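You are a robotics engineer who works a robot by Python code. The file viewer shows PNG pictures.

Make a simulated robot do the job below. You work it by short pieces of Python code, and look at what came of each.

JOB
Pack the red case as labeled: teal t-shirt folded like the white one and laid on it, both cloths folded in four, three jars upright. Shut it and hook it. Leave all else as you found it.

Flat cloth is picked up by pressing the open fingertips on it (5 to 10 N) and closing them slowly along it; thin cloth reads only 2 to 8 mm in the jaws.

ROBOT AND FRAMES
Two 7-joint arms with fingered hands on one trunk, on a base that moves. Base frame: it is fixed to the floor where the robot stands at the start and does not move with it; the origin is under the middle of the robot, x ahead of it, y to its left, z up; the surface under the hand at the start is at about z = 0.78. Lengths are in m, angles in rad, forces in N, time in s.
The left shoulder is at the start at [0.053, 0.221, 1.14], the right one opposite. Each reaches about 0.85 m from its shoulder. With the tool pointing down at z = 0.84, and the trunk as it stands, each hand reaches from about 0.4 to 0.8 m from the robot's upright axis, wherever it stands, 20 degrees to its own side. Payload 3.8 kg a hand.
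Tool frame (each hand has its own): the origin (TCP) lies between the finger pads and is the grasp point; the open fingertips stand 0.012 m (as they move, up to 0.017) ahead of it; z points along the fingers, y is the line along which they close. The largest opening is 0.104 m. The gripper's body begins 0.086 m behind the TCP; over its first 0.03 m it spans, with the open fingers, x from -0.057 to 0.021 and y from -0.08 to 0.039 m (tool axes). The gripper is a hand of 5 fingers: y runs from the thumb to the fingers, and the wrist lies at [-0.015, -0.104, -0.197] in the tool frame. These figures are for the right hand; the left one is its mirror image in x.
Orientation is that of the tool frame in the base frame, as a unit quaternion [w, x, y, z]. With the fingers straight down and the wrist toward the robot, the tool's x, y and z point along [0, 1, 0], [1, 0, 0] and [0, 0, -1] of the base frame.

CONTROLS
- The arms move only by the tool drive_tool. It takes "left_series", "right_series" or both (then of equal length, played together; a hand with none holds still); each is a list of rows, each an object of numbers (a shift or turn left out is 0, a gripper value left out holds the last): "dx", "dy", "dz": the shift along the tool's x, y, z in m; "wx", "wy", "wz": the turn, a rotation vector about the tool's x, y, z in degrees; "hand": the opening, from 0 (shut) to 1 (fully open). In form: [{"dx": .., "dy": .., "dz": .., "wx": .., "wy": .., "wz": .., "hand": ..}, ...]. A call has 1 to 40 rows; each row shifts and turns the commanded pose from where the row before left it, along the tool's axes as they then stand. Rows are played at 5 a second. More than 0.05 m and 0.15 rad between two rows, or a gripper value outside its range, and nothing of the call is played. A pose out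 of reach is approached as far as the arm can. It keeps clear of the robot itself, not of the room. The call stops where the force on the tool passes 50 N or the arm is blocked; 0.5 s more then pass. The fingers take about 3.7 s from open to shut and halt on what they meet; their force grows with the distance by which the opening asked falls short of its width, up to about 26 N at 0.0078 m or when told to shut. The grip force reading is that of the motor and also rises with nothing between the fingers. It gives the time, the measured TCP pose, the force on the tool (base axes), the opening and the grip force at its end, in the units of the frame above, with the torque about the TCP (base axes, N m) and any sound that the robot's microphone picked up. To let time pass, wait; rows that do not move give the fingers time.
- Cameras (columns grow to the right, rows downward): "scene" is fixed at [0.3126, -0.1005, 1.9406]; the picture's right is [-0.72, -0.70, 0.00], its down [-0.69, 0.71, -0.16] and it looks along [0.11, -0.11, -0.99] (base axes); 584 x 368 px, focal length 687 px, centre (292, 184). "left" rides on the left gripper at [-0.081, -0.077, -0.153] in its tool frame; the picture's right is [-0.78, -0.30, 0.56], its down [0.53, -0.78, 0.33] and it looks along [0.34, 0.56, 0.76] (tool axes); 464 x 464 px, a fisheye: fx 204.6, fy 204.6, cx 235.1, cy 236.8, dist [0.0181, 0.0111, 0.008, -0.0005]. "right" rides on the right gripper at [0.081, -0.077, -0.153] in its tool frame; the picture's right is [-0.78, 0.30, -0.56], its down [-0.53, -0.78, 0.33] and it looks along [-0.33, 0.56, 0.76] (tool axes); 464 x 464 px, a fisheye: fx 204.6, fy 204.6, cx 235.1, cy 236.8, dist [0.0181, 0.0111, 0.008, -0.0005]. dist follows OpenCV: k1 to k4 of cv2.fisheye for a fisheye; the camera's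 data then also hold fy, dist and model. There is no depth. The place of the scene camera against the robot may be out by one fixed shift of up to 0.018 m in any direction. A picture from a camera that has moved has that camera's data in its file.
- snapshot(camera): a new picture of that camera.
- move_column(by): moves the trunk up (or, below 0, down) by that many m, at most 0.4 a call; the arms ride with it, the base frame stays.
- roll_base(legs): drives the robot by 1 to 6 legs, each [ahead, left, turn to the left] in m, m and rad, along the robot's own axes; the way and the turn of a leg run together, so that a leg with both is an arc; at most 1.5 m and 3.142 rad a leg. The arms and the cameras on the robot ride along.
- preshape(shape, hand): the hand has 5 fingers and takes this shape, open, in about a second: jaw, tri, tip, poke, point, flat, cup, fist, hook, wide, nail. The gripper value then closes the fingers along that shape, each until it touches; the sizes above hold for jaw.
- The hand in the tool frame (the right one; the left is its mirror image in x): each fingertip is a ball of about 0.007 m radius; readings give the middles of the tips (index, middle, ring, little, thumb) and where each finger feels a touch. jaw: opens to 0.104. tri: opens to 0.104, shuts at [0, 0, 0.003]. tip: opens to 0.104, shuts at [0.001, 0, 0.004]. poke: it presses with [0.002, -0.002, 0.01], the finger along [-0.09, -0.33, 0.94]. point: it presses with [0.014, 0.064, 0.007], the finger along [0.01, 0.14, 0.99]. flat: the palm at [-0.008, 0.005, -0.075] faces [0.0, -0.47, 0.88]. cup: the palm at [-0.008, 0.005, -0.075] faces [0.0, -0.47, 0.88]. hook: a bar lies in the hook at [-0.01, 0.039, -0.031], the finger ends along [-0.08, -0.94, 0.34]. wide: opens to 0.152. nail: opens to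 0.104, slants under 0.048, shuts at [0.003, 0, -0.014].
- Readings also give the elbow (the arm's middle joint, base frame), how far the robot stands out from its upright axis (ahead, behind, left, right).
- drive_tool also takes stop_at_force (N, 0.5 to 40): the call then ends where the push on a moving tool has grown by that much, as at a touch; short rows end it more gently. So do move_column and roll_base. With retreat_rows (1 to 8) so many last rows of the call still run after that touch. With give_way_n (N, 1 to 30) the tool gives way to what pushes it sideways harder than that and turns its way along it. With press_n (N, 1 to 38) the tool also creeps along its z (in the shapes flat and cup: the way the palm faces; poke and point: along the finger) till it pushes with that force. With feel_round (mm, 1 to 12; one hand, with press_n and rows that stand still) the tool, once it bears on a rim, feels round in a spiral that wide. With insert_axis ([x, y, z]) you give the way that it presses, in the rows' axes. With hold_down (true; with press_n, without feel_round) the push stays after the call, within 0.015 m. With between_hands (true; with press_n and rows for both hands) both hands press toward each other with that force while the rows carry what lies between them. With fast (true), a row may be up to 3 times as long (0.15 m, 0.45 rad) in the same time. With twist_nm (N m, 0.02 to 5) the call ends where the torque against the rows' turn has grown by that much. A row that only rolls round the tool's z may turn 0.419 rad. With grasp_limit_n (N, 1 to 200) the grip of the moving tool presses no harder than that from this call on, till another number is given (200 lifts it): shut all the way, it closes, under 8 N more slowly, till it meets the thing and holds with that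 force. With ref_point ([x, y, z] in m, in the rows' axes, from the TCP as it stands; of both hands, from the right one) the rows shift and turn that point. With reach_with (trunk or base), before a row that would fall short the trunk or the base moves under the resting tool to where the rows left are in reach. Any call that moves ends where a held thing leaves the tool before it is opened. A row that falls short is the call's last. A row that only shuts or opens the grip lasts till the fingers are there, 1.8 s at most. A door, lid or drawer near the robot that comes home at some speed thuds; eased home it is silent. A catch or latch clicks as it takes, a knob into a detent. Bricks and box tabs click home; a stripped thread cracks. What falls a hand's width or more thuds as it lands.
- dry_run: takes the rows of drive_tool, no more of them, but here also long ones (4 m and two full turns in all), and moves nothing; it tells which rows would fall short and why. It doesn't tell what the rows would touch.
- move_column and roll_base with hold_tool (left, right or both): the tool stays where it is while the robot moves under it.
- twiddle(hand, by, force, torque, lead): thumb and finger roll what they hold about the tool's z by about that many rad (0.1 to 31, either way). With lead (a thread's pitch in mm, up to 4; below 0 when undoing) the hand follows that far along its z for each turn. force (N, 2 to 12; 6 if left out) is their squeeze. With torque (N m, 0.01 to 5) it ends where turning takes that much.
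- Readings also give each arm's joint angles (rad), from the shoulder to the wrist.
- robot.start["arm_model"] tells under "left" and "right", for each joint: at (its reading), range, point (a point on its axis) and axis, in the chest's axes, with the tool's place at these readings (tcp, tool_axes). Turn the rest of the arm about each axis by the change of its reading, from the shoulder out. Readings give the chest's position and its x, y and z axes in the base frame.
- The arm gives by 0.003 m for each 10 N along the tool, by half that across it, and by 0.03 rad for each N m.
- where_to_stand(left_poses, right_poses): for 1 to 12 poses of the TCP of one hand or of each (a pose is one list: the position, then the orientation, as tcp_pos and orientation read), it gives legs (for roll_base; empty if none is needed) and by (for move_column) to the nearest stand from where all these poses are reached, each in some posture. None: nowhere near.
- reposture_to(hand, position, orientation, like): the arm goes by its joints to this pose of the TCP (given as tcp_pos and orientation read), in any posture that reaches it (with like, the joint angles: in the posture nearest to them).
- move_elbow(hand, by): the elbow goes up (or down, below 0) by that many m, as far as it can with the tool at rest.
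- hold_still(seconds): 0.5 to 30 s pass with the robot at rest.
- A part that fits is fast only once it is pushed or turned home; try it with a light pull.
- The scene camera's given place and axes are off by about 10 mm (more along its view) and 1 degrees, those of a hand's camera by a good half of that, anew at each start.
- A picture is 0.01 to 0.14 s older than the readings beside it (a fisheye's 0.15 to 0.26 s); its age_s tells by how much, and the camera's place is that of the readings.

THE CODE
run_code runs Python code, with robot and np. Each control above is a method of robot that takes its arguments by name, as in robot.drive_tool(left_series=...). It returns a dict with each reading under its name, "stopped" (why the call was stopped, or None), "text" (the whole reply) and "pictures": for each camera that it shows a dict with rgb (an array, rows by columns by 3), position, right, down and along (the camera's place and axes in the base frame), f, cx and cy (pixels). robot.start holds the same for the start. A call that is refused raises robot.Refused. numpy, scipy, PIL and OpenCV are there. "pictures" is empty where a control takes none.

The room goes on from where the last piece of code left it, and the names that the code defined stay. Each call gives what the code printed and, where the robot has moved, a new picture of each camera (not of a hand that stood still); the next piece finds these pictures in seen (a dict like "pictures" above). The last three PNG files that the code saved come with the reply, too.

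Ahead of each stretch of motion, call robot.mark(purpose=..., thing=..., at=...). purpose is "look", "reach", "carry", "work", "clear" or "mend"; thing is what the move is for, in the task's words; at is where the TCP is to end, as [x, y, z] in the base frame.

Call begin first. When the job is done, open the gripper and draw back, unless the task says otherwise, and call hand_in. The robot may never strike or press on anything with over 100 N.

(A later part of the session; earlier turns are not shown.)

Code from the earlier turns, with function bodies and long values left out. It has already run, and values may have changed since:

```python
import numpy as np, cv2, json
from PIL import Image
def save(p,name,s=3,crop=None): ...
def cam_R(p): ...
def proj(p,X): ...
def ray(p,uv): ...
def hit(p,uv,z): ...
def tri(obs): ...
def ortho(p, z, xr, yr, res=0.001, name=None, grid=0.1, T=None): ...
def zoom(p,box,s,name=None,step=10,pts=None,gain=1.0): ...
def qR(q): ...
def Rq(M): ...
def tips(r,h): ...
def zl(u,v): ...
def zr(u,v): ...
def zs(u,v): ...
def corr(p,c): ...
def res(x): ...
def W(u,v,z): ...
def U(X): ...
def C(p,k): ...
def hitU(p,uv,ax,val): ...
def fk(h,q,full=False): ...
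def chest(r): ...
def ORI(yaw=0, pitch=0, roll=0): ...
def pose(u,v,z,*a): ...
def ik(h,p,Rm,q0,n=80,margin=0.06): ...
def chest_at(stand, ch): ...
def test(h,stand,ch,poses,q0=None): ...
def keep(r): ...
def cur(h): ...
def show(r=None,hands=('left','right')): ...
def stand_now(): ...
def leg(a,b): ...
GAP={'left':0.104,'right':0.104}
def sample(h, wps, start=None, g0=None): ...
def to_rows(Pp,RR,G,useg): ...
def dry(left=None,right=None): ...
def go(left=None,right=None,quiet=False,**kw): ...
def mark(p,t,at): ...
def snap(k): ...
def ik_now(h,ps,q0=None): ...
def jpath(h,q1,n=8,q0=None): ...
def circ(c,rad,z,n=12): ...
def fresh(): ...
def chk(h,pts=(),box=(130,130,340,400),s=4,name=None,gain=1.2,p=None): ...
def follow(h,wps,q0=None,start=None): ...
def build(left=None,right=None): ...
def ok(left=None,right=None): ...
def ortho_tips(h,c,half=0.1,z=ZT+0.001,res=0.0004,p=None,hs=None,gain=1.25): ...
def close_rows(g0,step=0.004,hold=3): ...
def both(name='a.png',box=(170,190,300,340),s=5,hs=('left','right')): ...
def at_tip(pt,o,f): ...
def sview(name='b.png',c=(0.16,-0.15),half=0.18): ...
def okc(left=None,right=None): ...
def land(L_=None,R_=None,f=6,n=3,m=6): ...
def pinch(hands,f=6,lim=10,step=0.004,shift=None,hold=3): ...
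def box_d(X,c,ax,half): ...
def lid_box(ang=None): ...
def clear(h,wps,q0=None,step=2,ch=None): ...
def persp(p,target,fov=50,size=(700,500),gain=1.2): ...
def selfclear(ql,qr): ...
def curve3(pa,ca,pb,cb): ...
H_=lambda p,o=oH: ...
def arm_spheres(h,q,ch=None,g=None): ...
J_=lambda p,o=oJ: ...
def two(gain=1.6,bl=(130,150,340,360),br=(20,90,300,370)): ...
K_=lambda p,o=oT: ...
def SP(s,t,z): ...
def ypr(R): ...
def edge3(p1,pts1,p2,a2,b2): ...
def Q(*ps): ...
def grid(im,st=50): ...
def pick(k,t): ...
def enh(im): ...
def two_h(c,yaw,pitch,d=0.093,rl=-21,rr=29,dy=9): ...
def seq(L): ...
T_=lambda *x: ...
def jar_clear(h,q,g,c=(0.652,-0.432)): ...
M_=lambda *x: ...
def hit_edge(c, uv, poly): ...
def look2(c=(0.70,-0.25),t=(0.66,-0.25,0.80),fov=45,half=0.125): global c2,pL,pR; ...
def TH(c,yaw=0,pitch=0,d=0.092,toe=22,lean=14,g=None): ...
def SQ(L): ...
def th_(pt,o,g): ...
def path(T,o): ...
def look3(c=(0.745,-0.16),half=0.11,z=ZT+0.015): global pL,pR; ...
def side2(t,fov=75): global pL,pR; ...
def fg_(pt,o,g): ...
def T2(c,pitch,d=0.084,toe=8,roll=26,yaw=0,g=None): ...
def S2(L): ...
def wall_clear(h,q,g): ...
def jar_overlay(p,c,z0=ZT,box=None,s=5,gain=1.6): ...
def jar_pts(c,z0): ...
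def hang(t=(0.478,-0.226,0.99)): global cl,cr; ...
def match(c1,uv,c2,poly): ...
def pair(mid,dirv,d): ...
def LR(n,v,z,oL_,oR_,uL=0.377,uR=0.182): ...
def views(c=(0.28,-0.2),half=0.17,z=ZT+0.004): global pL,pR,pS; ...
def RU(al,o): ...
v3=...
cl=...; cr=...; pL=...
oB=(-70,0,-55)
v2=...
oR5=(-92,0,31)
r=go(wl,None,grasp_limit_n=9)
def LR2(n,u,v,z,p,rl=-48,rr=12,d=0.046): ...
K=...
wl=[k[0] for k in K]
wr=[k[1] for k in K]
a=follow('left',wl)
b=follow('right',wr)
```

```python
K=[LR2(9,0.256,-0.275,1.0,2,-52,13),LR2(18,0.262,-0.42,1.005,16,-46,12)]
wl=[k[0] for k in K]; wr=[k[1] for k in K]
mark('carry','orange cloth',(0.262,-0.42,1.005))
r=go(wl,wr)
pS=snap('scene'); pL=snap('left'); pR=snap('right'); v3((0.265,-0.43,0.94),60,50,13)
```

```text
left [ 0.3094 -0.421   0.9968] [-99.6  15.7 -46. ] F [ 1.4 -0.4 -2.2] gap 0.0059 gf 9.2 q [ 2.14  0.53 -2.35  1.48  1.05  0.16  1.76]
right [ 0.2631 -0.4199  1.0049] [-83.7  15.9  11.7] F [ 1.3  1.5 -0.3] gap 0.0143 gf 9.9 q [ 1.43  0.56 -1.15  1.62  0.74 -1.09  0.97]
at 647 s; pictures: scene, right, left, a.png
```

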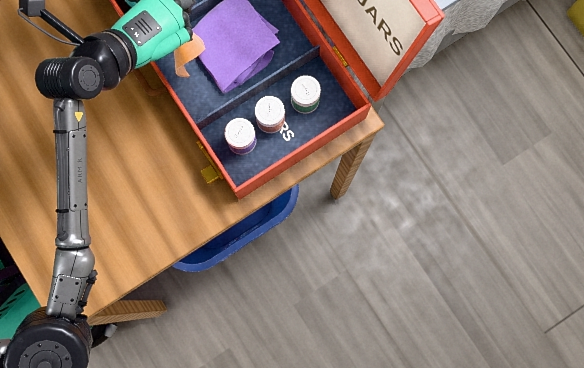

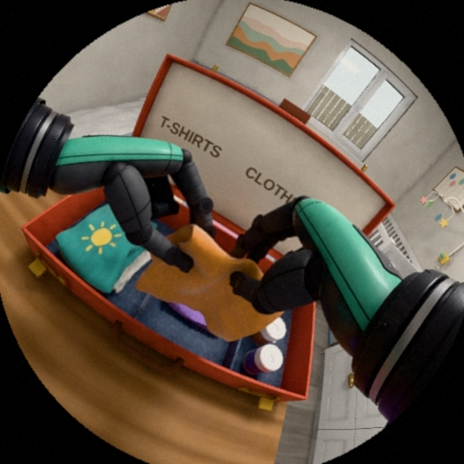

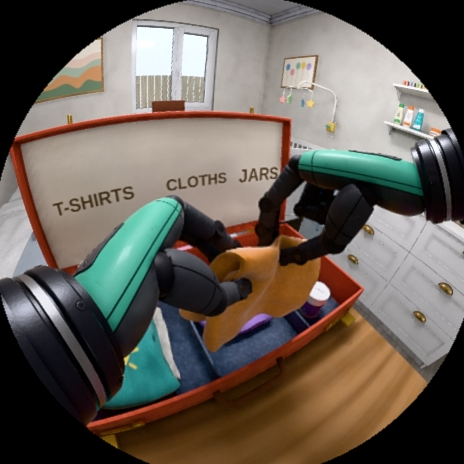

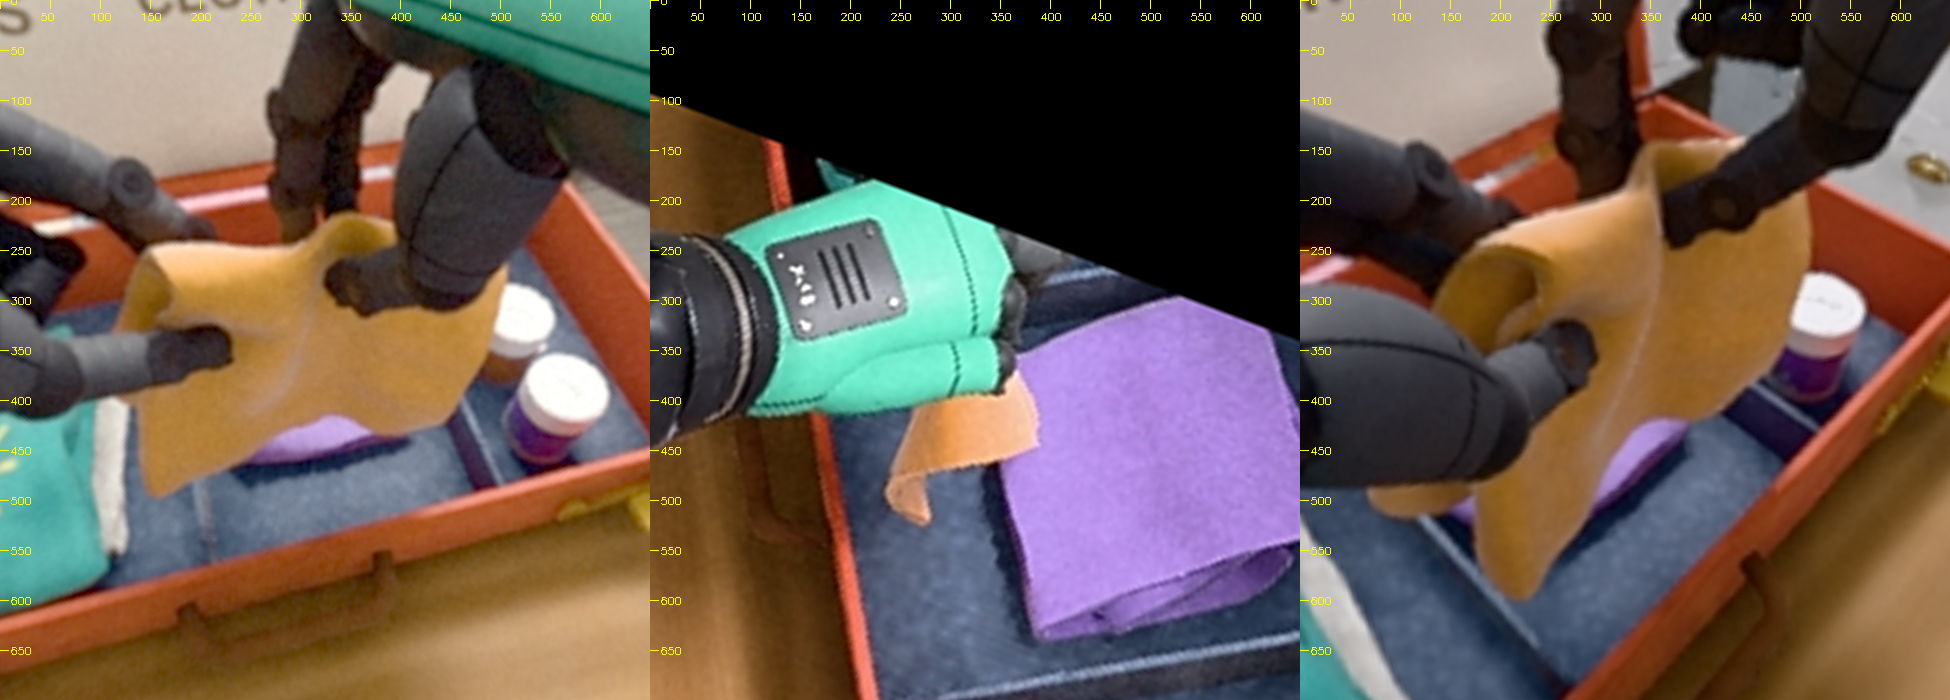

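```python
K=[LR2(8,0.263,-0.532,0.96,38,-42),LR2(13,0.263,-0.532,0.922,38,-42),LR2(18,0.263,-0.495,0.888,32,-42),LR2(24,0.263,-0.452,0.862,16,-42)]
wl=[k[0] for k in K]; wr=[k[1] for k in K]
a=follow('left',wl); b=follow('right',wr)
for i in (0,4,8,13,16,18,21,24): print(i,a[i][0].round(2),round(a[i][1],3),b[i][0].round(2),round(b[i][1],3),selfclear(a[i][0],b[i][0]),wall_clear('left',a[i][0],0.03)[0],wall_clear('right',b[i][0],0.03)[0])
if ok(wl,wr):
    mark('carry','orange cloth',(0.263,-0.452,0.862))
    r=go(wl[:3],wr[:3])
    pS=snap('scene'); pL=snap('left'); pR=snap('right'); v3((0.265,-0.50,0.85),60,55,13)
```

```text
0 [ 2.14  0.53 -2.35  1.47  1.05  0.17  1.76] 0.0 [ 1.43  0.56 -1.15  1.62  0.74 -1.09  0.97] 0.0 (np.float64(0.008), 'finger', 'finger') (0.12, 'front') (0.128, 'front')
4 [ 1.85  0.51 -2.09  1.22  1.02  0.19  1.48] 0.0 [ 1.37  0.51 -1.17  1.47  0.51 -0.84  1.01] 0.0 (np.float64(0.008), 'finger', 'finger') (0.124, 'front') (0.131, 'front')
8 [ 1.64  0.31 -1.99  0.78  0.98  0.4   1.35] 0.0 [ 1.28  0.39 -1.14  1.22  0.18 -0.54  1.13] 0.0 (np.float64(0.008), 'finger', 'finger') (0.078, 'back') (0.107, 'back')
13 [ 1.55  0.25 -2.    0.65  0.97  0.47  1.35] 0.0 [ 1.21  0.37 -1.12  1.17  0.07 -0.49  1.18] 0.0 (np.float64(0.008), 'finger', 'finger') (0.047, 'back') (0.075, 'back')
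16 [ 1.54  0.32 -1.96  0.79  1.    0.4   1.27] 0.0 [ 1.17  0.4  -1.14  1.24  0.09 -0.53  1.18] 0.0 (np.float64(0.008), 'finger', 'finger') (0.038, 'front') (0.074, 'back')
18 [ 1.54  0.39 -1.94  0.92  1.02  0.33  1.23] 0.0 [ 1.16  0.44 -1.16  1.31  0.16 -0.59  1.17] 0.0 (np.float64(0.008), 'finger', 'finger') (0.029, 'front') (0.064, 'front')
21 [ 1.62  0.43 -2.05  1.06  1.03  0.23  1.37] 0.0 [ 1.21  0.47 -1.21  1.37  0.39 -0.71  1.07] 0.0 (np.float64(0.007), 'finger', 'finger') (0.008, 'div2') (0.04, 'front')
24 [ 1.72  0.41 -2.21  1.12  1.03  0.22  1.56] 0.0 [ 1.24  0.48 -1.23  1.37  0.55 -0.79  1.  ] 0.0 (np.float64(0.007), 'finger', 'finger') (-0.001, 'div2') (0.025, 'front')
left [ 0.308  -0.4967  0.8801] [-100.1   32.2  -42.1] F [ 2.2 -0.4 -1.7] gap 0.0045 gf 9.6 q [ 1.52  0.39 -1.91  0.92  0.97  0.33  1.25]
right [ 0.2624 -0.4953  0.8888] [-84.4  32.2  12.5] F [ 1.2  1.6 -0.8] gap 0.0143 gf 10.1 q [ 1.16  0.44 -1.16  1.31  0.15 -0.59  1.18]
at 652 s; pictures: scene, right, left, a.png
```

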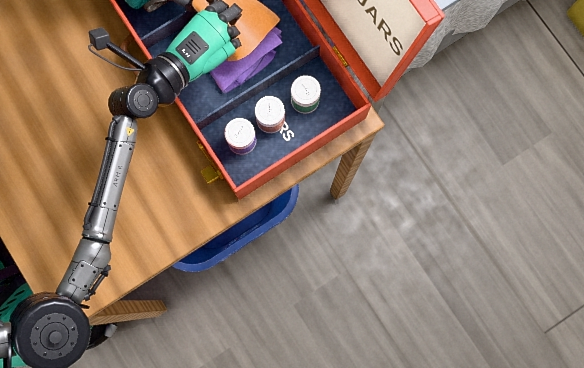

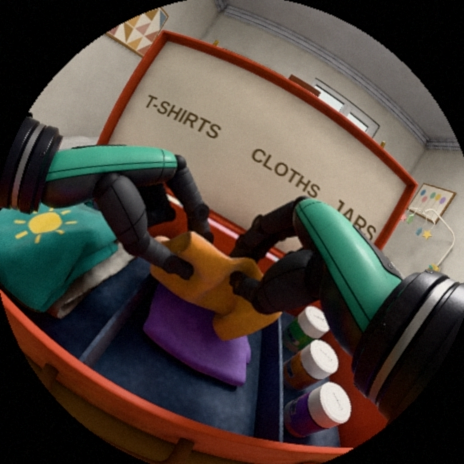

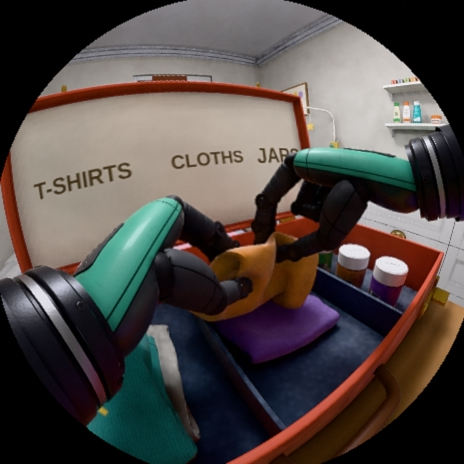

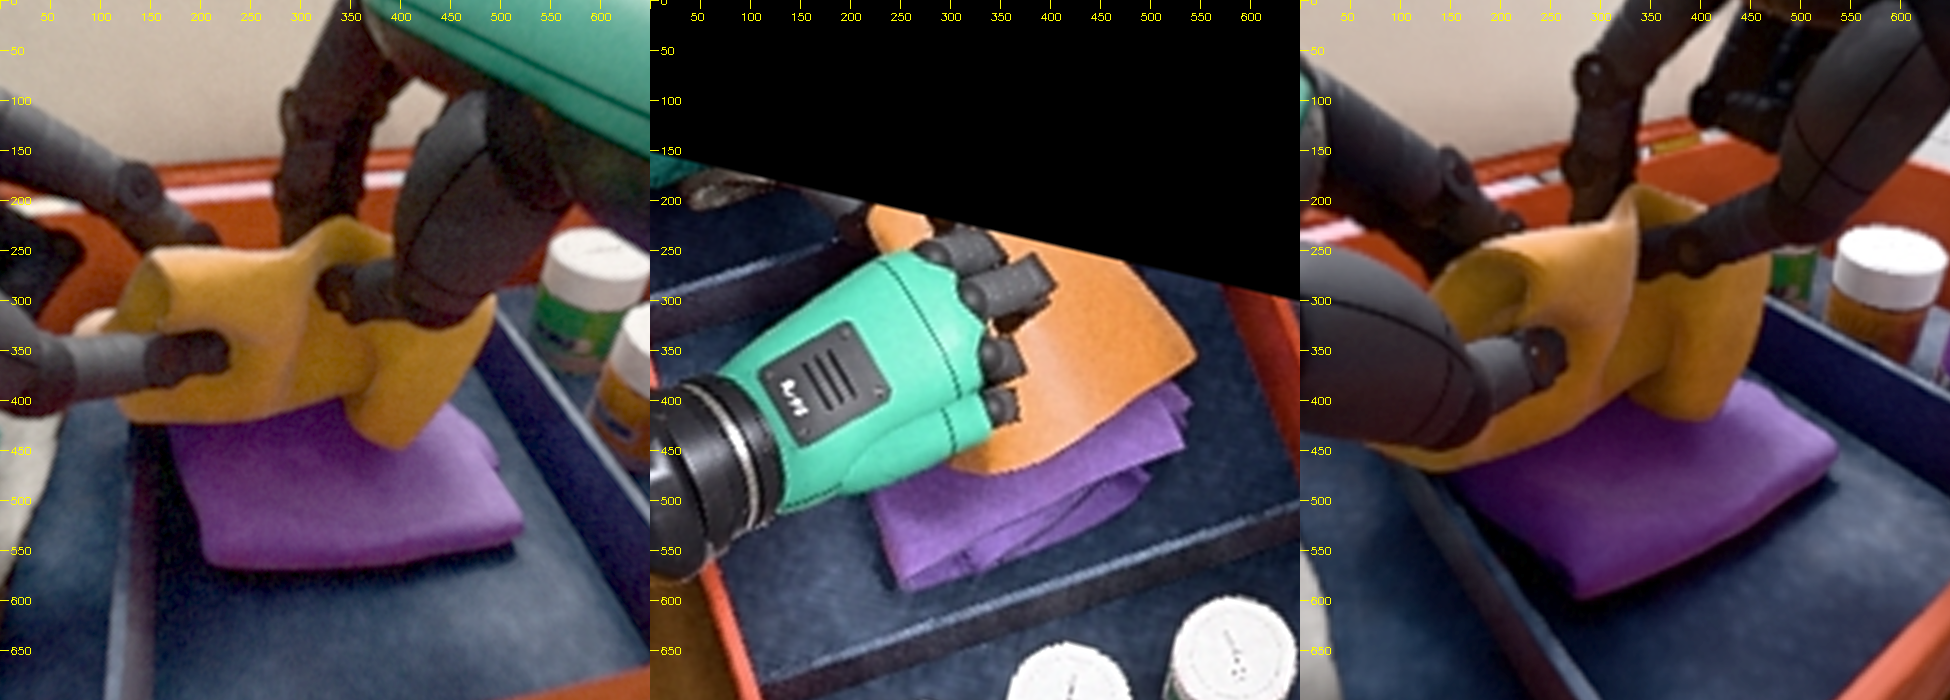

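```python
K=[LR2(6,0.253,-0.465,0.882,28,-42,8),LR2(12,0.248,-0.443,0.868,16,-42,8)]
wl=[k[0] for k in K]; wr=[k[1] for k in K]
a=follow('left',wl); b=follow('right',wr)
print([(selfclear(a[i][0],b[i][0])[0],wall_clear('left',a[i][0],0.03)[0],wall_clear('right',b[i][0],0.03)[0]) for i in (6,12)])
r=go(wl,wr)
pS=snap('scene'); pL=snap('left'); pR=snap('right'); v3((0.26,-0.49,0.84),60,55,13)
```

```text
[(np.float64(0.008), (0.026, 'div2'), (0.04, 'front')), (np.float64(0.007), (0.015, 'div2'), (0.021, 'front'))]
left [ 0.2952 -0.4443  0.8593] [-100.1   16.1  -41.7] F [ 1.6 -0.7 -1.7] gap 0.0034 gf 8.8 q [ 1.7   0.44 -2.13  1.18  1.06  0.14  1.46]
right [ 0.2488 -0.4436  0.8679] [-83.9  16.1   8. ] F [ 1.1  1.6 -0.4] gap 0.0137 gf 9.7 q [ 1.23  0.51 -1.22  1.45  0.5  -0.88  1.  ]
at 654 s; pictures: scene, right, left, a.png
```

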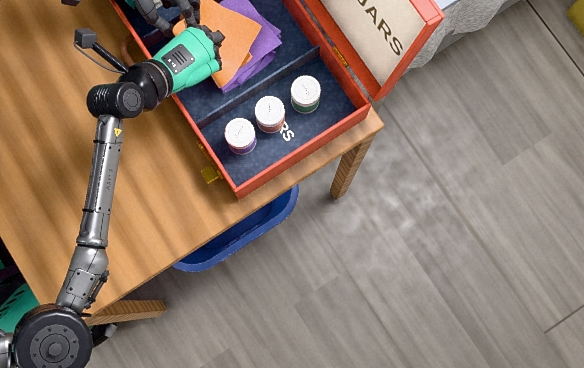

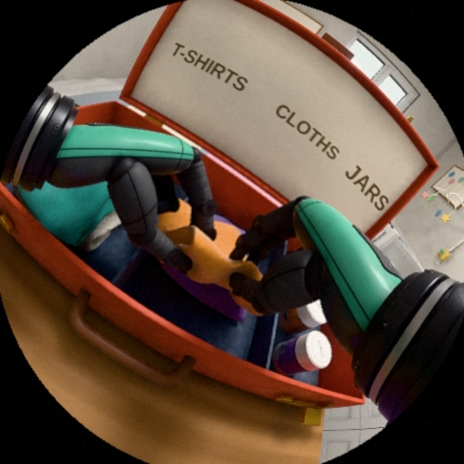

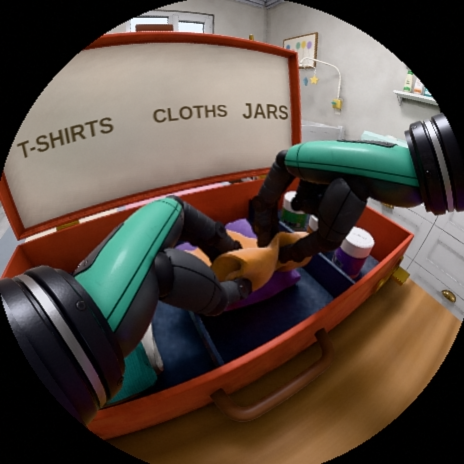

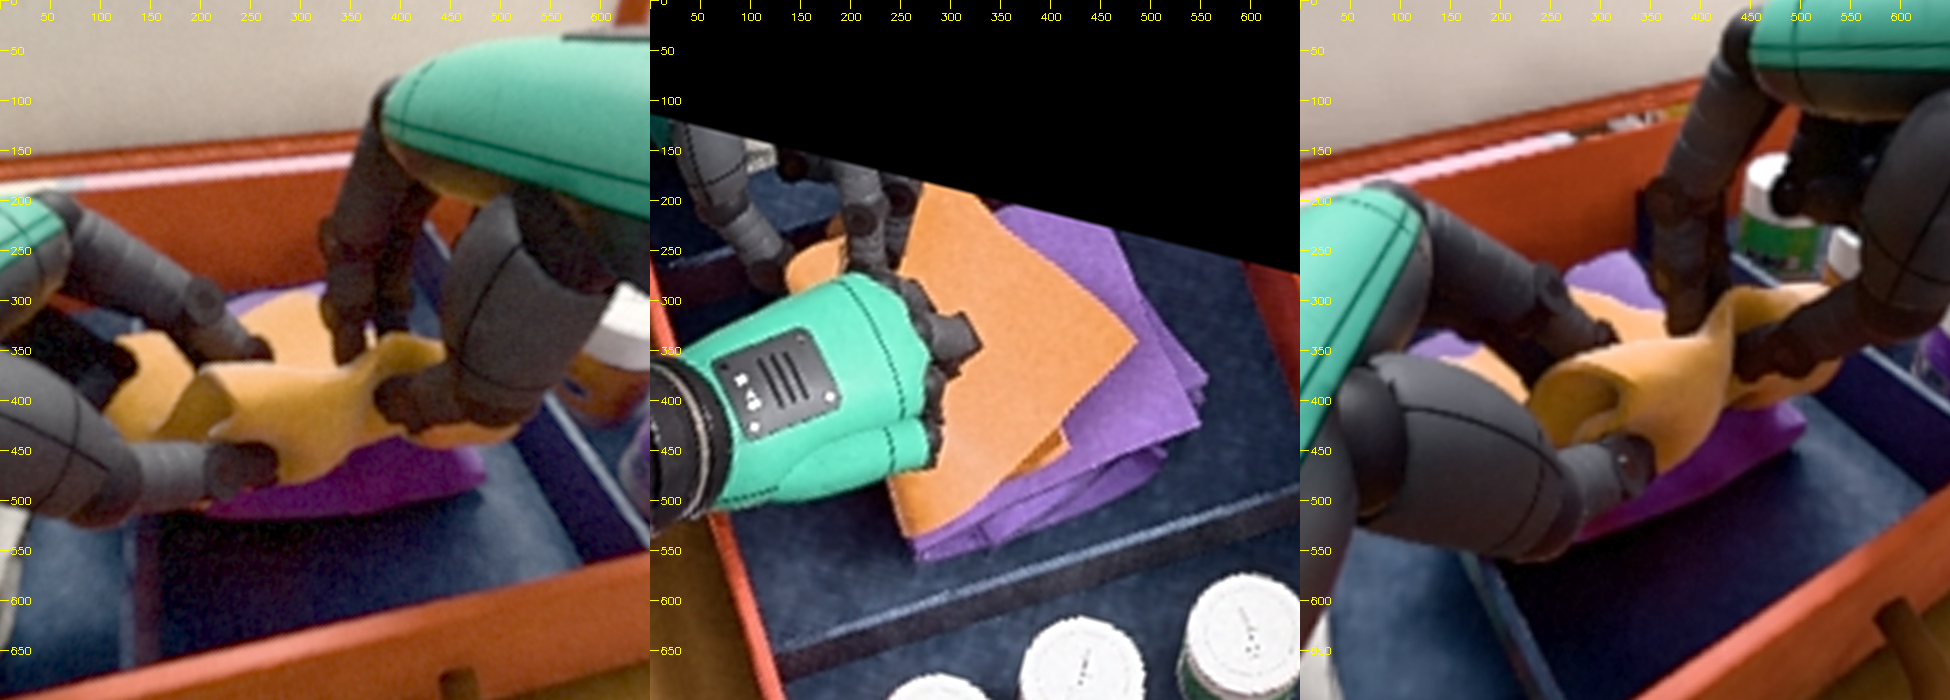

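```python
Image.fromarray(np.hstack([ortho_tips(k,(0.27,-0.49),half=0.12,p=p,res=0.12/310,gain=g,z=0.825,hs=['left','right']) for k,p,g in(('scene',pS,1.0),('right',pR,1.8),('left',pL,1.6))])).save('a.png')
```

```text
at 654 s; pictures: a.png
```

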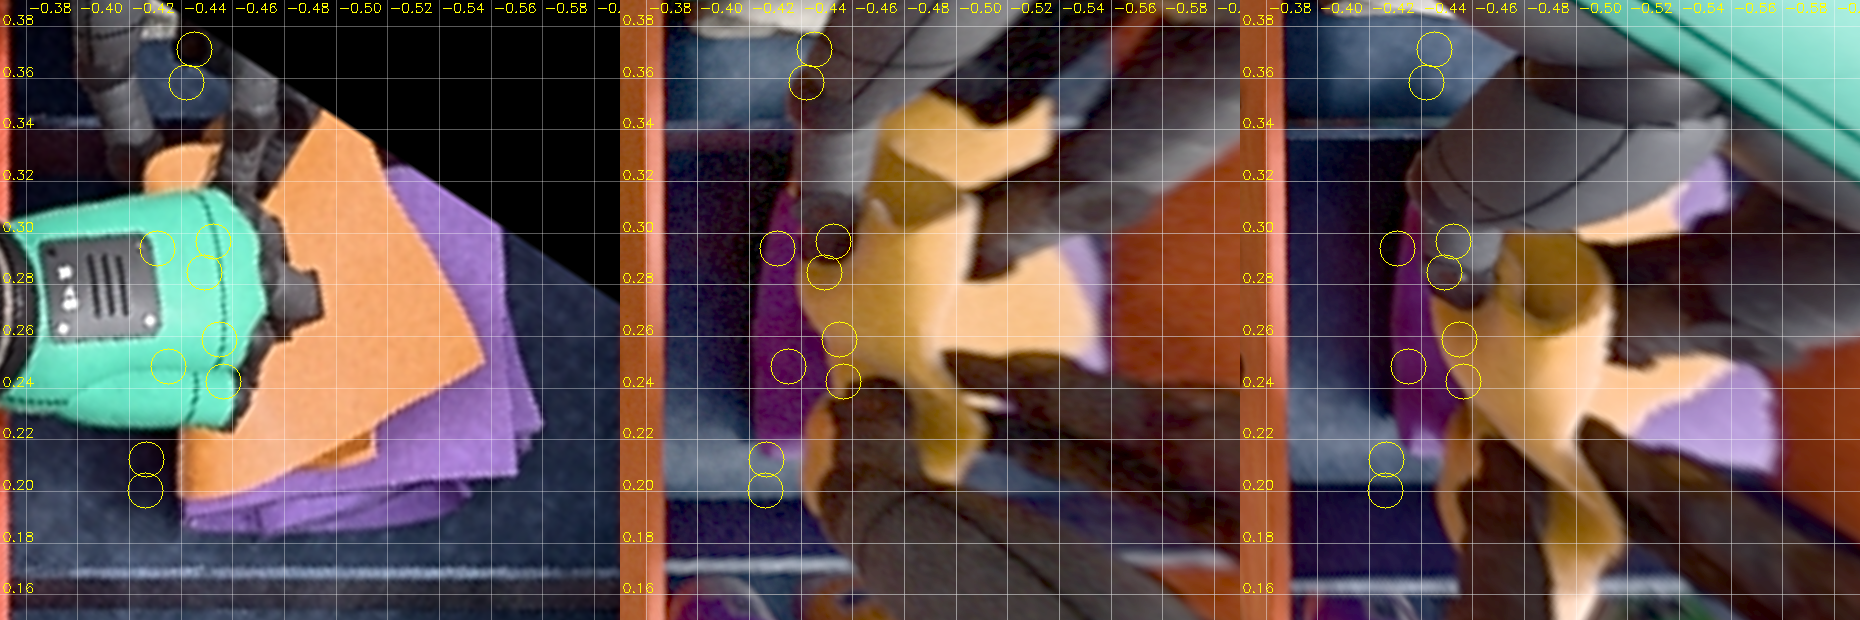

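```python
print(r['left_fingertips'])
def LR3(n,u,v,z,p,rl=-50,rr=6,d=(0.044,-0.002,-0.014)): return (n,(u+d[0],v+d[1],z+d[2]),(-102,p,rl)),(n,(u,v,z),(-88,p,rr))
K=[LR3(4,0.248,-0.462,0.905,22,-45,7,(0.045,-0.001,-0.010)),LR3(9,0.246,-0.505,0.955,36),LR3(13,0.244,-0.54,0.95,44)]
wl=[k[0] for k in K]; wr=[k[1] for k in K]
def camclear(ql,qr):
    A,ra,na=arm_spheres('left',ql); B,rb,nb=arm_spheres('right',qr); D=np.linalg.norm(A[:,None]-B[None],axis=-1)-ra[:,None]-rb[None]
    M=np.array([[not(x=='finger' and y=='finger') for y in nb] for x in na]); return round(D[M].min(),3)
a=follow('left',wl); b=follow('right',wr)
for i in (0,4,9,13): print(i,a[i][0].round(2),round(a[i][1],3),b[i][0].round(2),selfclear(a[i][0],b[i][0])[0],camclear(a[i][0],b[i][0]),wall_clear('left',a[i][0],0.01)[0])
if min(camclear(x[0],y[0]) for x,y in zip(a,b))>0.008 and ok(wl,wr):
    mark('mend','orange cloth',wr[-1][1])
    r=go(wl,wr)
    pS=snap('scene'); pL=snap('left'); pR=snap('right'); v3((0.26,-0.53,0.87),60,55,13); print(r['left_fingertips'])
```

```text
[[-0.0084, 0.0076, 0.0049], [0.007, 0.0061, 0.0038], [0.0244, -0.0044, -0.0652], [0.0372, -0.0048, -0.0702], [-0.0018, -0.0139, 0.0038]]
0 [ 1.7   0.44 -2.13  1.18  1.06  0.14  1.46] 0.0 [ 1.23  0.51 -1.22  1.45  0.5  -0.88  1.  ] 0.008 0.011 (0.011, 'div2')
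4 [ 1.73  0.4  -2.17  1.09  1.03  0.3   1.52] 0.0 [ 1.26  0.48 -1.2   1.46  0.35 -0.94  1.11] 0.007 0.015 (0.04, 'div2')
9 [ 1.63  0.28 -2.1   0.75  1.    0.57  1.49] 0.0 [ 1.27  0.45 -1.18  1.4   0.08 -0.81  1.22] 0.008 0.034 (0.069, 'front')
13 [ 1.46  0.01 -2.12  0.19  0.95  0.78  1.59] 0.012 [ 1.23  0.37 -1.15  1.22 -0.19 -0.65  1.37] 0.011 0.031 (0.052, 'front')
left hand would fall short: row 12, 13 (row 12: the arm is stretched; short by 0.009 m and 0.035 rad; the last pose is in reach with the trunk moved by -0.1 m; with reach_with the robot looks for a place from which the rows are in reach)
at 654 s; pictures: scene
```

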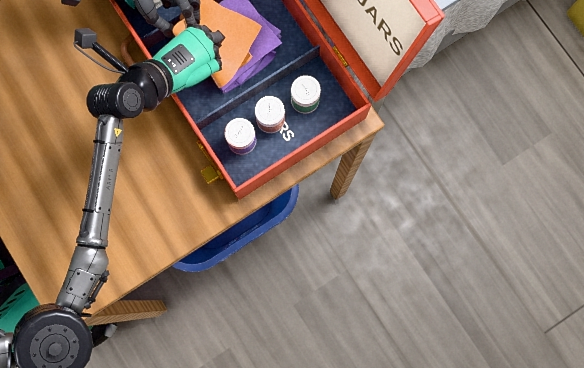

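```python
def LR3(n,u,v,z,p,rl=-46,rr=9,d=(0.044,-0.001,-0.014)): return (n,(u+d[0],v+d[1],z+d[2]),(-97,p,rl)),(n,(u,v,z),(-86,p,rr))
K=[LR3(4,0.248,-0.462,0.905,22,-46,9,(0.045,-0.001,-0.010)),LR3(9,0.247,-0.50,0.958,36),LR3(13,0.246,-0.528,0.952,44)]
wl=[k[0] for k in K]; wr=[k[1] for k in K]
a=follow('left',wl); b=follow('right',wr)
for i in (0,4,9,13): print(i,a[i][0].round(2),round(a[i][1],3),b[i][0].round(2),selfclear(a[i][0],b[i][0])[0],camclear(a[i][0],b[i][0]),wall_clear('left',a[i][0],0.01)[0])
if min(camclear(x[0],y[0]) for x,y in zip(a,b))>0.008 and ok(wl,wr):
    mark('mend','orange cloth',wr[-1][1])
    r=go(wl,wr)
    pS=snap('scene'); pL=snap('left'); pR=snap('right'); v3((0.26,-0.53,0.87),60,55,13); print(r['left_fingertips'])
```

```text
0 [ 1.7   0.44 -2.13  1.18  1.06  0.14  1.46] 0.0 [ 1.23  0.51 -1.22  1.45  0.5  -0.88  1.  ] 0.008 0.011 (0.011, 'div2')
4 [ 1.61  0.49 -1.91  1.17  1.07  0.13  1.31] 0.0 [ 1.25  0.51 -1.19  1.46  0.41 -0.87  1.07] 0.007 0.017 (0.038, 'div2')
9 [ 1.53  0.44 -1.74  1.03  1.02  0.24  1.13] 0.0 [ 1.24  0.49 -1.15  1.43  0.14 -0.73  1.18] 0.008 0.022 (0.077, 'front')
13 [ 1.48  0.29 -1.76  0.74  0.96  0.45  1.14] 0.0 [ 1.18  0.42 -1.09  1.29 -0.14 -0.58  1.31] 0.008 0.024 (0.052, 'front')
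left [ 0.2888 -0.5286  0.9388] [-96.9  43.5 -45.9] F [ 2.5 -1.4 -1.7] gap 0.0034 gf 8.8 q [ 1.49  0.28 -1.79  0.75  1.01  0.44  1.13]
right [ 0.2459 -0.5278  0.9521] [-86.   43.8   9.1] F [ 1.   3.  -1.3] gap 0.014 gf 9.5 q [ 1.17  0.41 -1.08  1.29 -0.14 -0.58  1.3 ]
[[-0.0086, 0.0092, 0.005], [0.0087, 0.0074, 0.0042], [0.0244, -0.0044, -0.0652], [0.0372, -0.0048, -0.0702], [-0.0039, -0.0127, 0.0022]]
at 658 s; pictures: scene, right, left, a.png
```

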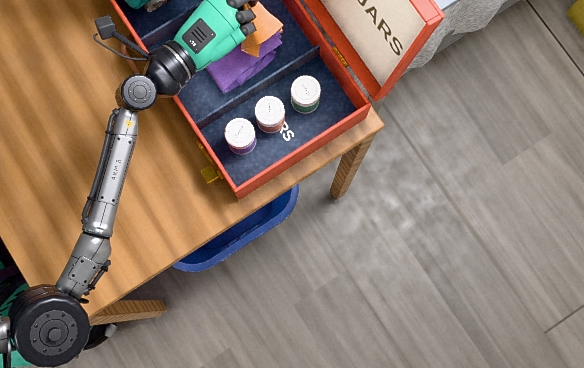

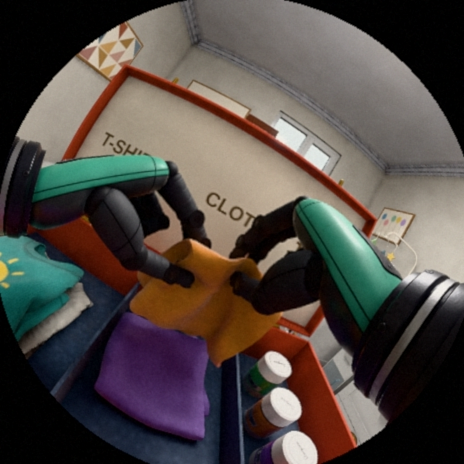

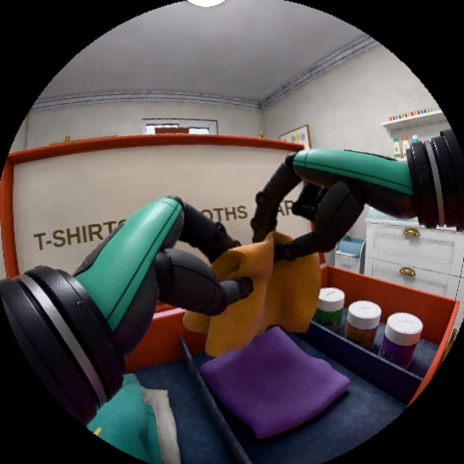

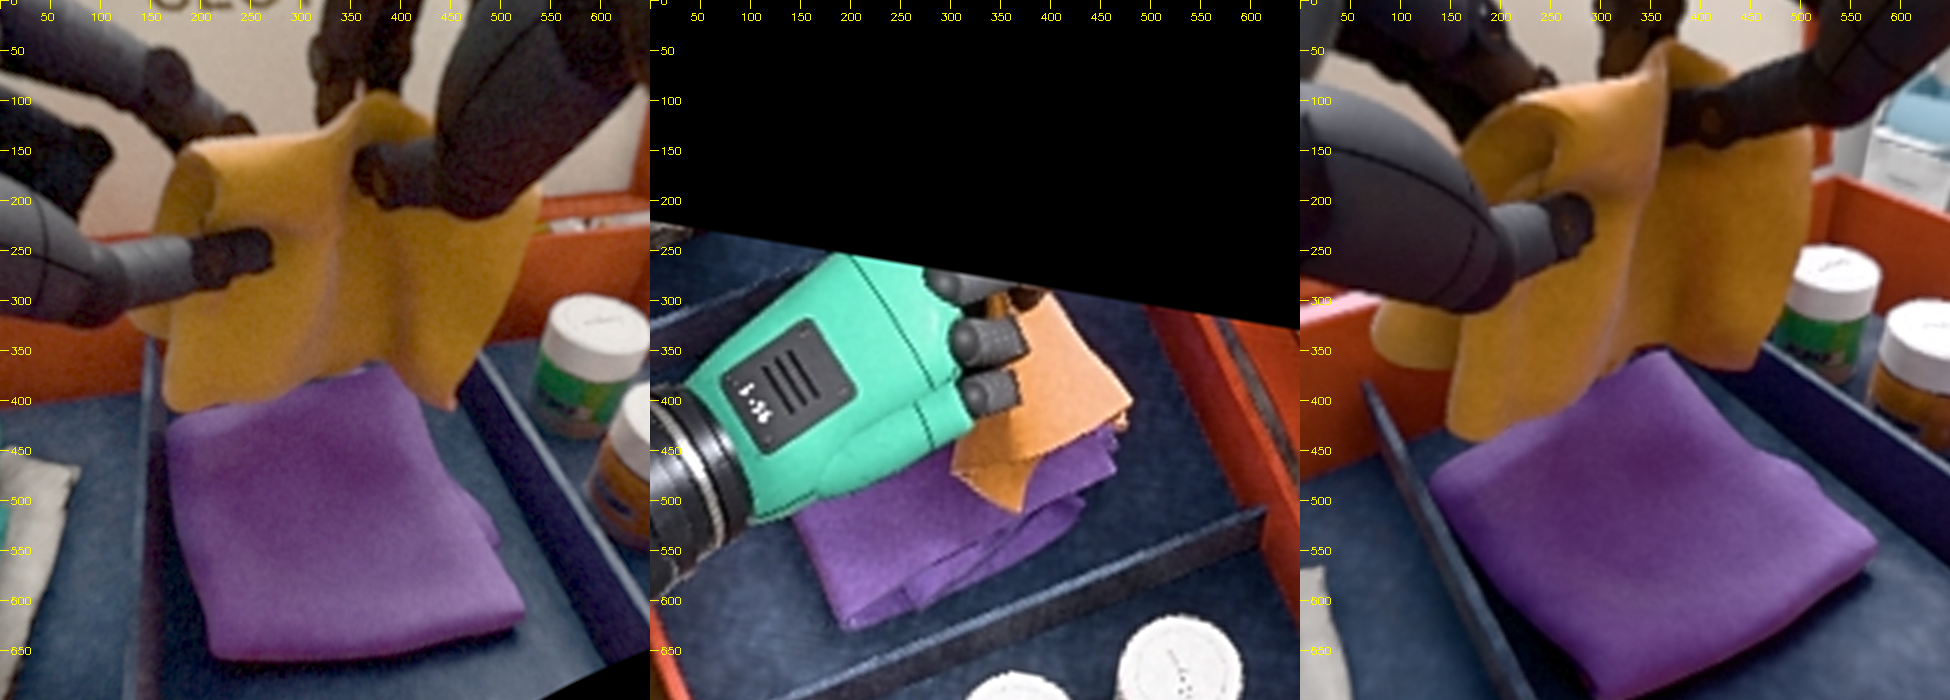

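```python
for nm,obs in [('under +u',[(cr,(172,408)),(cl,(160,438))]),('under -u',[(cr,(455,410)),(cl,(455,370)),(cs,(370,512))]),('top +u',[(cr,(135,328)),(cl,(80,352))]),('fold -u',[(cr,(540,190)),(cs,(302,470))]),('purple far+u',[(cr,(168,425)),(cl,(132,478))]),('purple near-u',[(cr,(522,610)),(cl,(575,550)),(cs,(195,628))]),('purple near+u',[(cr,(218,655)),(cl,(300,700))])]:
    X,e=tri(obs); print(nm,U(X).round(3),e)
print('top -u',[hitU(cs,(482,402),2,z).round(3) for z in (0.84,0.86)])
```

```text
under +u [ 0.324 -0.531  0.853] [[-2.2, -8.5], [5.0, 9.2]]
under -u [ 0.2   -0.523  0.837] [[5.1, -9.2], [-4.6, 7.9], [-4.0, 1.4]]
top +u [ 0.338 -0.562  0.874] [[-4.2, -11.1], [7.8, 12.3]]
fold -u [ 0.196 -0.496  0.943] [[22.9, 13.9], [6.1, -19.8]]
purple far+u [ 0.333 -0.556  0.816] [[-1.4, -6.0], [3.4, 6.6]]
purple near-u [ 0.196 -0.446  0.797] [[4.0, -1.5], [3.9, 6.8], [4.4, -5.2]]
purple near+u [ 0.315 -0.455  0.796] [[-0.9, -9.1], [4.7, 9.5]]
top -u [array([ 0.225, -0.586,  0.84 ]), array([ 0.218, -0.581,  0.86 ])]
at 658 s; pictures: none, as the robot has not moved
```

```python
K=[LR3(4,0.240,-0.526,0.932,44),LR3(8,0.240,-0.502,0.912,40),LR3(13,0.242,-0.472,0.888,30,-45,9,(0.044,-0.004,-0.012)),LR3(19,0.245,-0.447,0.866,16,-43,10,(0.044,-0.008,-0.008))]
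wl=[k[0] for k in K]; wr=[k[1] for k in K]
a=follow('left',wl); b=follow('right',wr)
for i in (4,8,13,19): print(i,a[i][0].round(2),round(a[i][1],3),selfclear(a[i][0],b[i][0])[0],camclear(a[i][0],b[i][0]),wall_clear('left',a[i][0],0.03)[0])
if min(camclear(x[0],y[0]) for x,y in zip(a,b))>0.008 and ok(wl,wr):
    mark('carry','orange cloth',wr[-1][1])
    r=go(wl,wr)
    pS=snap('scene'); pL=snap('left'); pR=snap('right')
    Image.fromarray(np.hstack([ortho_tips(k,(0.27,-0.49),half=0.12,p=p,res=0.12/310,gain=g,z=0.825,hs=['left','right']) for k,p,g in(('scene',pS,1.0),('right',pR,1.8),('left',pL,1.6))])).save('a.png')
```

```text
4 [ 1.45  0.23 -1.8   0.66  1.    0.49  1.13] 0.0 0.008 0.024 (0.031, 'front')
8 [ 1.42  0.34 -1.74  0.86  1.05  0.39  1.02] 0.0 0.008 0.023 (0.023, 'front')
13 [ 1.43  0.43 -1.74  1.05  1.11  0.2   1.02] 0.0 0.007 0.017 (0.02, 'front')
19 [ 1.65  0.42 -2.05  1.14  1.17  0.1   1.33] 0.0 0.006 0.008 (0.018, 'div2')
at 658 s; pictures: none, as the robot has not moved
```

```python
K=[LR3(4,0.240,-0.526,0.932,44),LR3(8,0.240,-0.502,0.912,40),LR3(13,0.242,-0.472,0.888,30,-46,10,(0.044,-0.004,-0.012)),LR3(19,0.245,-0.447,0.866,16,-46,12,(0.044,-0.008,-0.008))]
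wl=[k[0] for k in K]; wr=[k[1] for k in K]
a=follow('left',wl); b=follow('right',wr); print(min(camclear(x[0],y[0]) for x,y in zip(a,b)),wall_clear('left',a[-1][0],0.03))
if min(camclear(x[0],y[0]) for x,y in zip(a,b))>0.012 and ok(wl,wr):
    mark('carry','orange cloth',wr[-1][1])
    r=go(wl,wr)
    pS=snap('scene'); pL=snap('left'); pR=snap('right')
    Image.fromarray(np.hstack([ortho_tips(k,(0.27,-0.49),half=0.12,p=p,res=0.12/310,gain=g,z=0.825,hs=['left','right']) for k,p,g in(('scene',pS,1.0),('right',pR,1.8),('left',pL,1.6))])).save('a.png')
```

```text
0.022 [(0.018, 'div2'), (0.023, 'front')]
left [ 0.2892 -0.4558  0.8569] [-97.   16.4 -46.3] F [ 2.5  0.4 -2. ] gap 0.0028 gf 9.5 q [ 1.64  0.41 -2.08  1.1   1.07  0.18  1.47]
right [ 0.2452 -0.4476  0.866 ] [-85.9  16.   11.8] F [-0.   0.6 -0.3] gap 0.0137 gf 10.2 q [ 1.22  0.52 -1.2   1.44  0.52 -0.83  1.03]
at 662 s; pictures: scene, right, left, a.png
```

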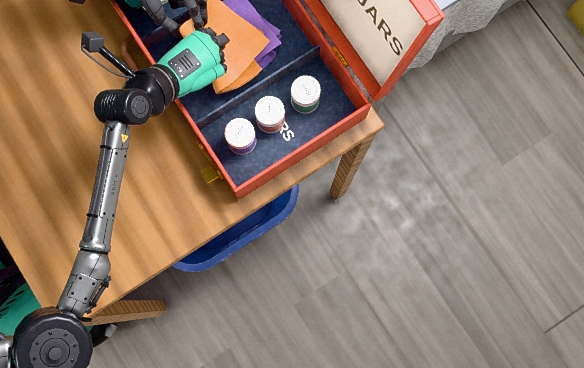

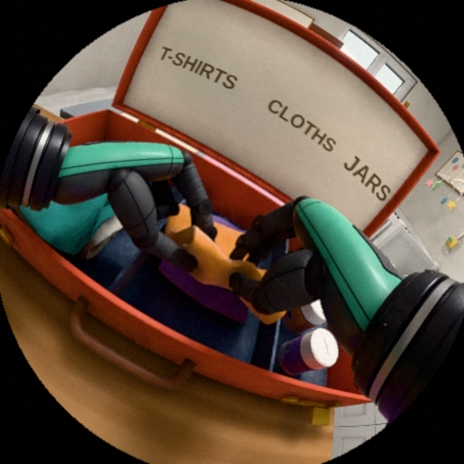

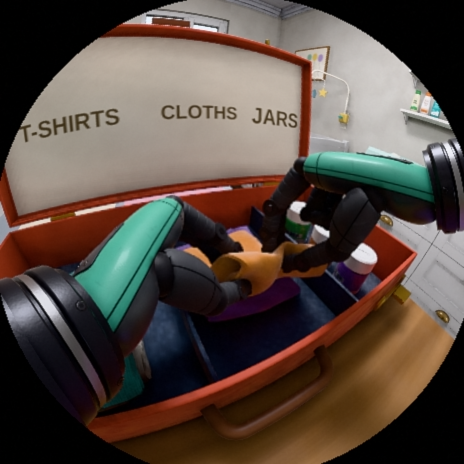

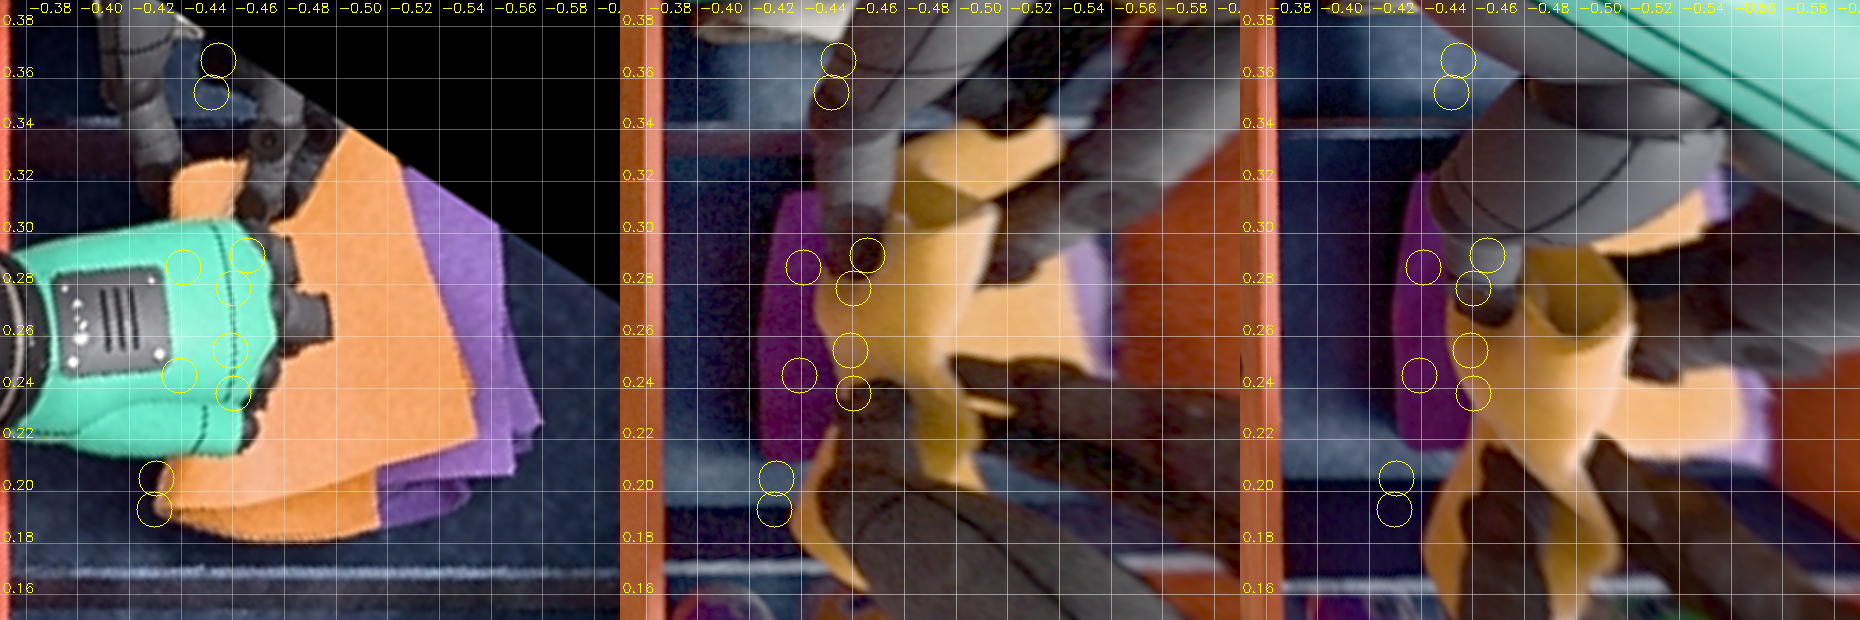

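```python
for pr,zr in ((5,0.858),(0,0.854),(-5,0.85)):
    wl=[(7,(0.2875,-0.439,zr-0.006),(-104,pr+3,-47))]; wr=[(7,(0.2455,-0.424,zr),(-96,pr,16))]
    a=follow('left',wl); b=follow('right',wr)
    print(pr,a[-1][0].round(2),selfclear(a[-1][0],b[-1][0]),camclear(a[-1][0],b[-1][0]),wall_clear('left',a[-1][0],0.01),wall_clear('right',b[-1][0],0.014)[0],wall_clear('right',b[-1][0],0.03)[0])
```

```text
5 [ 1.81  0.24 -2.49  1.    0.96  0.44  1.98] (np.float64(0.007), 'finger', 'finger') 0.028 [(0.012, 'div2'), (0.025, 'front')] (0.013, 'front') (0.009, 'front')
0 [ 1.82  0.19 -2.55  0.93  0.82  0.48  2.22] (np.float64(0.007), 'finger', 'finger') 0.026 [(0.009, 'div2'), (0.028, 'front')] (0.013, 'front') (0.009, 'front')
-5 [ 1.8   0.16 -2.55  0.85  0.63  0.52  2.47] (np.float64(0.007), 'finger', 'finger') 0.023 [(0.005, 'div2'), (0.029, 'front')] (0.014, 'front') (0.009, 'front')
at 662 s; pictures: none, as the robot has not moved
```

```python
wl=[(7,(0.2875,-0.439,0.851),(-102,7,-47))]; wr=[(7,(0.2455,-0.425,0.857),(-95,5,16))]
mark('carry','orange cloth',wr[-1][1])
r=go(wl,wr)
GAP['left']=GAP['right']=0.0
wl=[(1,None,None,0.008),(5,(0.289,-0.441,0.852),None,0.032),(11,(0.335,-0.432,0.895),(-100,8,-44),0.036),(17,(0.40,-0.40,0.96),(-96,5,-22),0.04)]
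wr=[(1,None,None,0.012),(5,(0.2455,-0.429,0.858),None,0.034),(11,(0.235,-0.422,0.905),(-92,5,16),0.036),(17,(0.215,-0.40,0.96),(-84,3,12),0.04)]
a=follow('left',wl); b=follow('right',wr); print([(camclear(a[i][0],b[i][0]),wall_clear('left',a[i][0],0.034)[0][0],wall_clear('right',b[i][0],0.034)[0][0]) for i in (5,8,11,17)])
mark('clear','orange cloth',wr[-1][1])
r=go(wl,wr)
pS=snap('scene'); pL=snap('left'); pR=snap('right')
Image.fromarray(np.hstack([ortho_tips(k,(0.27,-0.49),half=0.12,p=p,res=0.12/310,gain=g,z=0.825,hs=[]) for k,p,g in(('scene',pS,1.0),('right',pR,1.8),('left',pL,1.5))])).save('a.png')
```

```text
left [ 0.2874 -0.4385  0.8508] [-102.     7.1  -46.9] F [ 2.2  0.5 -2.4] gap 0.0028 gf 8.5 q [ 1.8   0.27 -2.43  1.04  0.9   0.37  2.  ]
right [ 0.2447 -0.4248  0.8568] [-95.4   5.   15.9] F [0.7 0.6 0.3] gap 0.0137 gf 10.3 q [ 1.21  0.5  -1.16  1.44  0.62 -1.03  1.13]
[(np.float64(0.025), 0.012, 0.01), (np.float64(0.044), 0.008, 0.017), (np.float64(0.075), 0.031, 0.035), (np.float64(0.042), 0.161, 0.086)]
left [ 0.3811 -0.4131  0.9397] [-98.1   6.2 -30.4] F [ 1.6  0.3 -1.7] gap 0.0386 gf 0.1 q [ 2.26  0.49 -2.56  1.5  -0.18  0.12  3.01]
right [ 0.2195 -0.4045  0.9498] [-85.6   3.6  12.9] F [0.5 0.  0.1] gap 0.0403 gf 0.0 q [ 1.34  0.61 -1.09  1.57  0.9  -1.16  0.86]
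  | left hand out of reach, approached as far as the arm can: row 15 (row 15: joint 3, 7 at its end (1 is at the shoulder); short by 0.011 m and 0.07 rad)
at 669 s; pictures: scene, right, left, a.png
```

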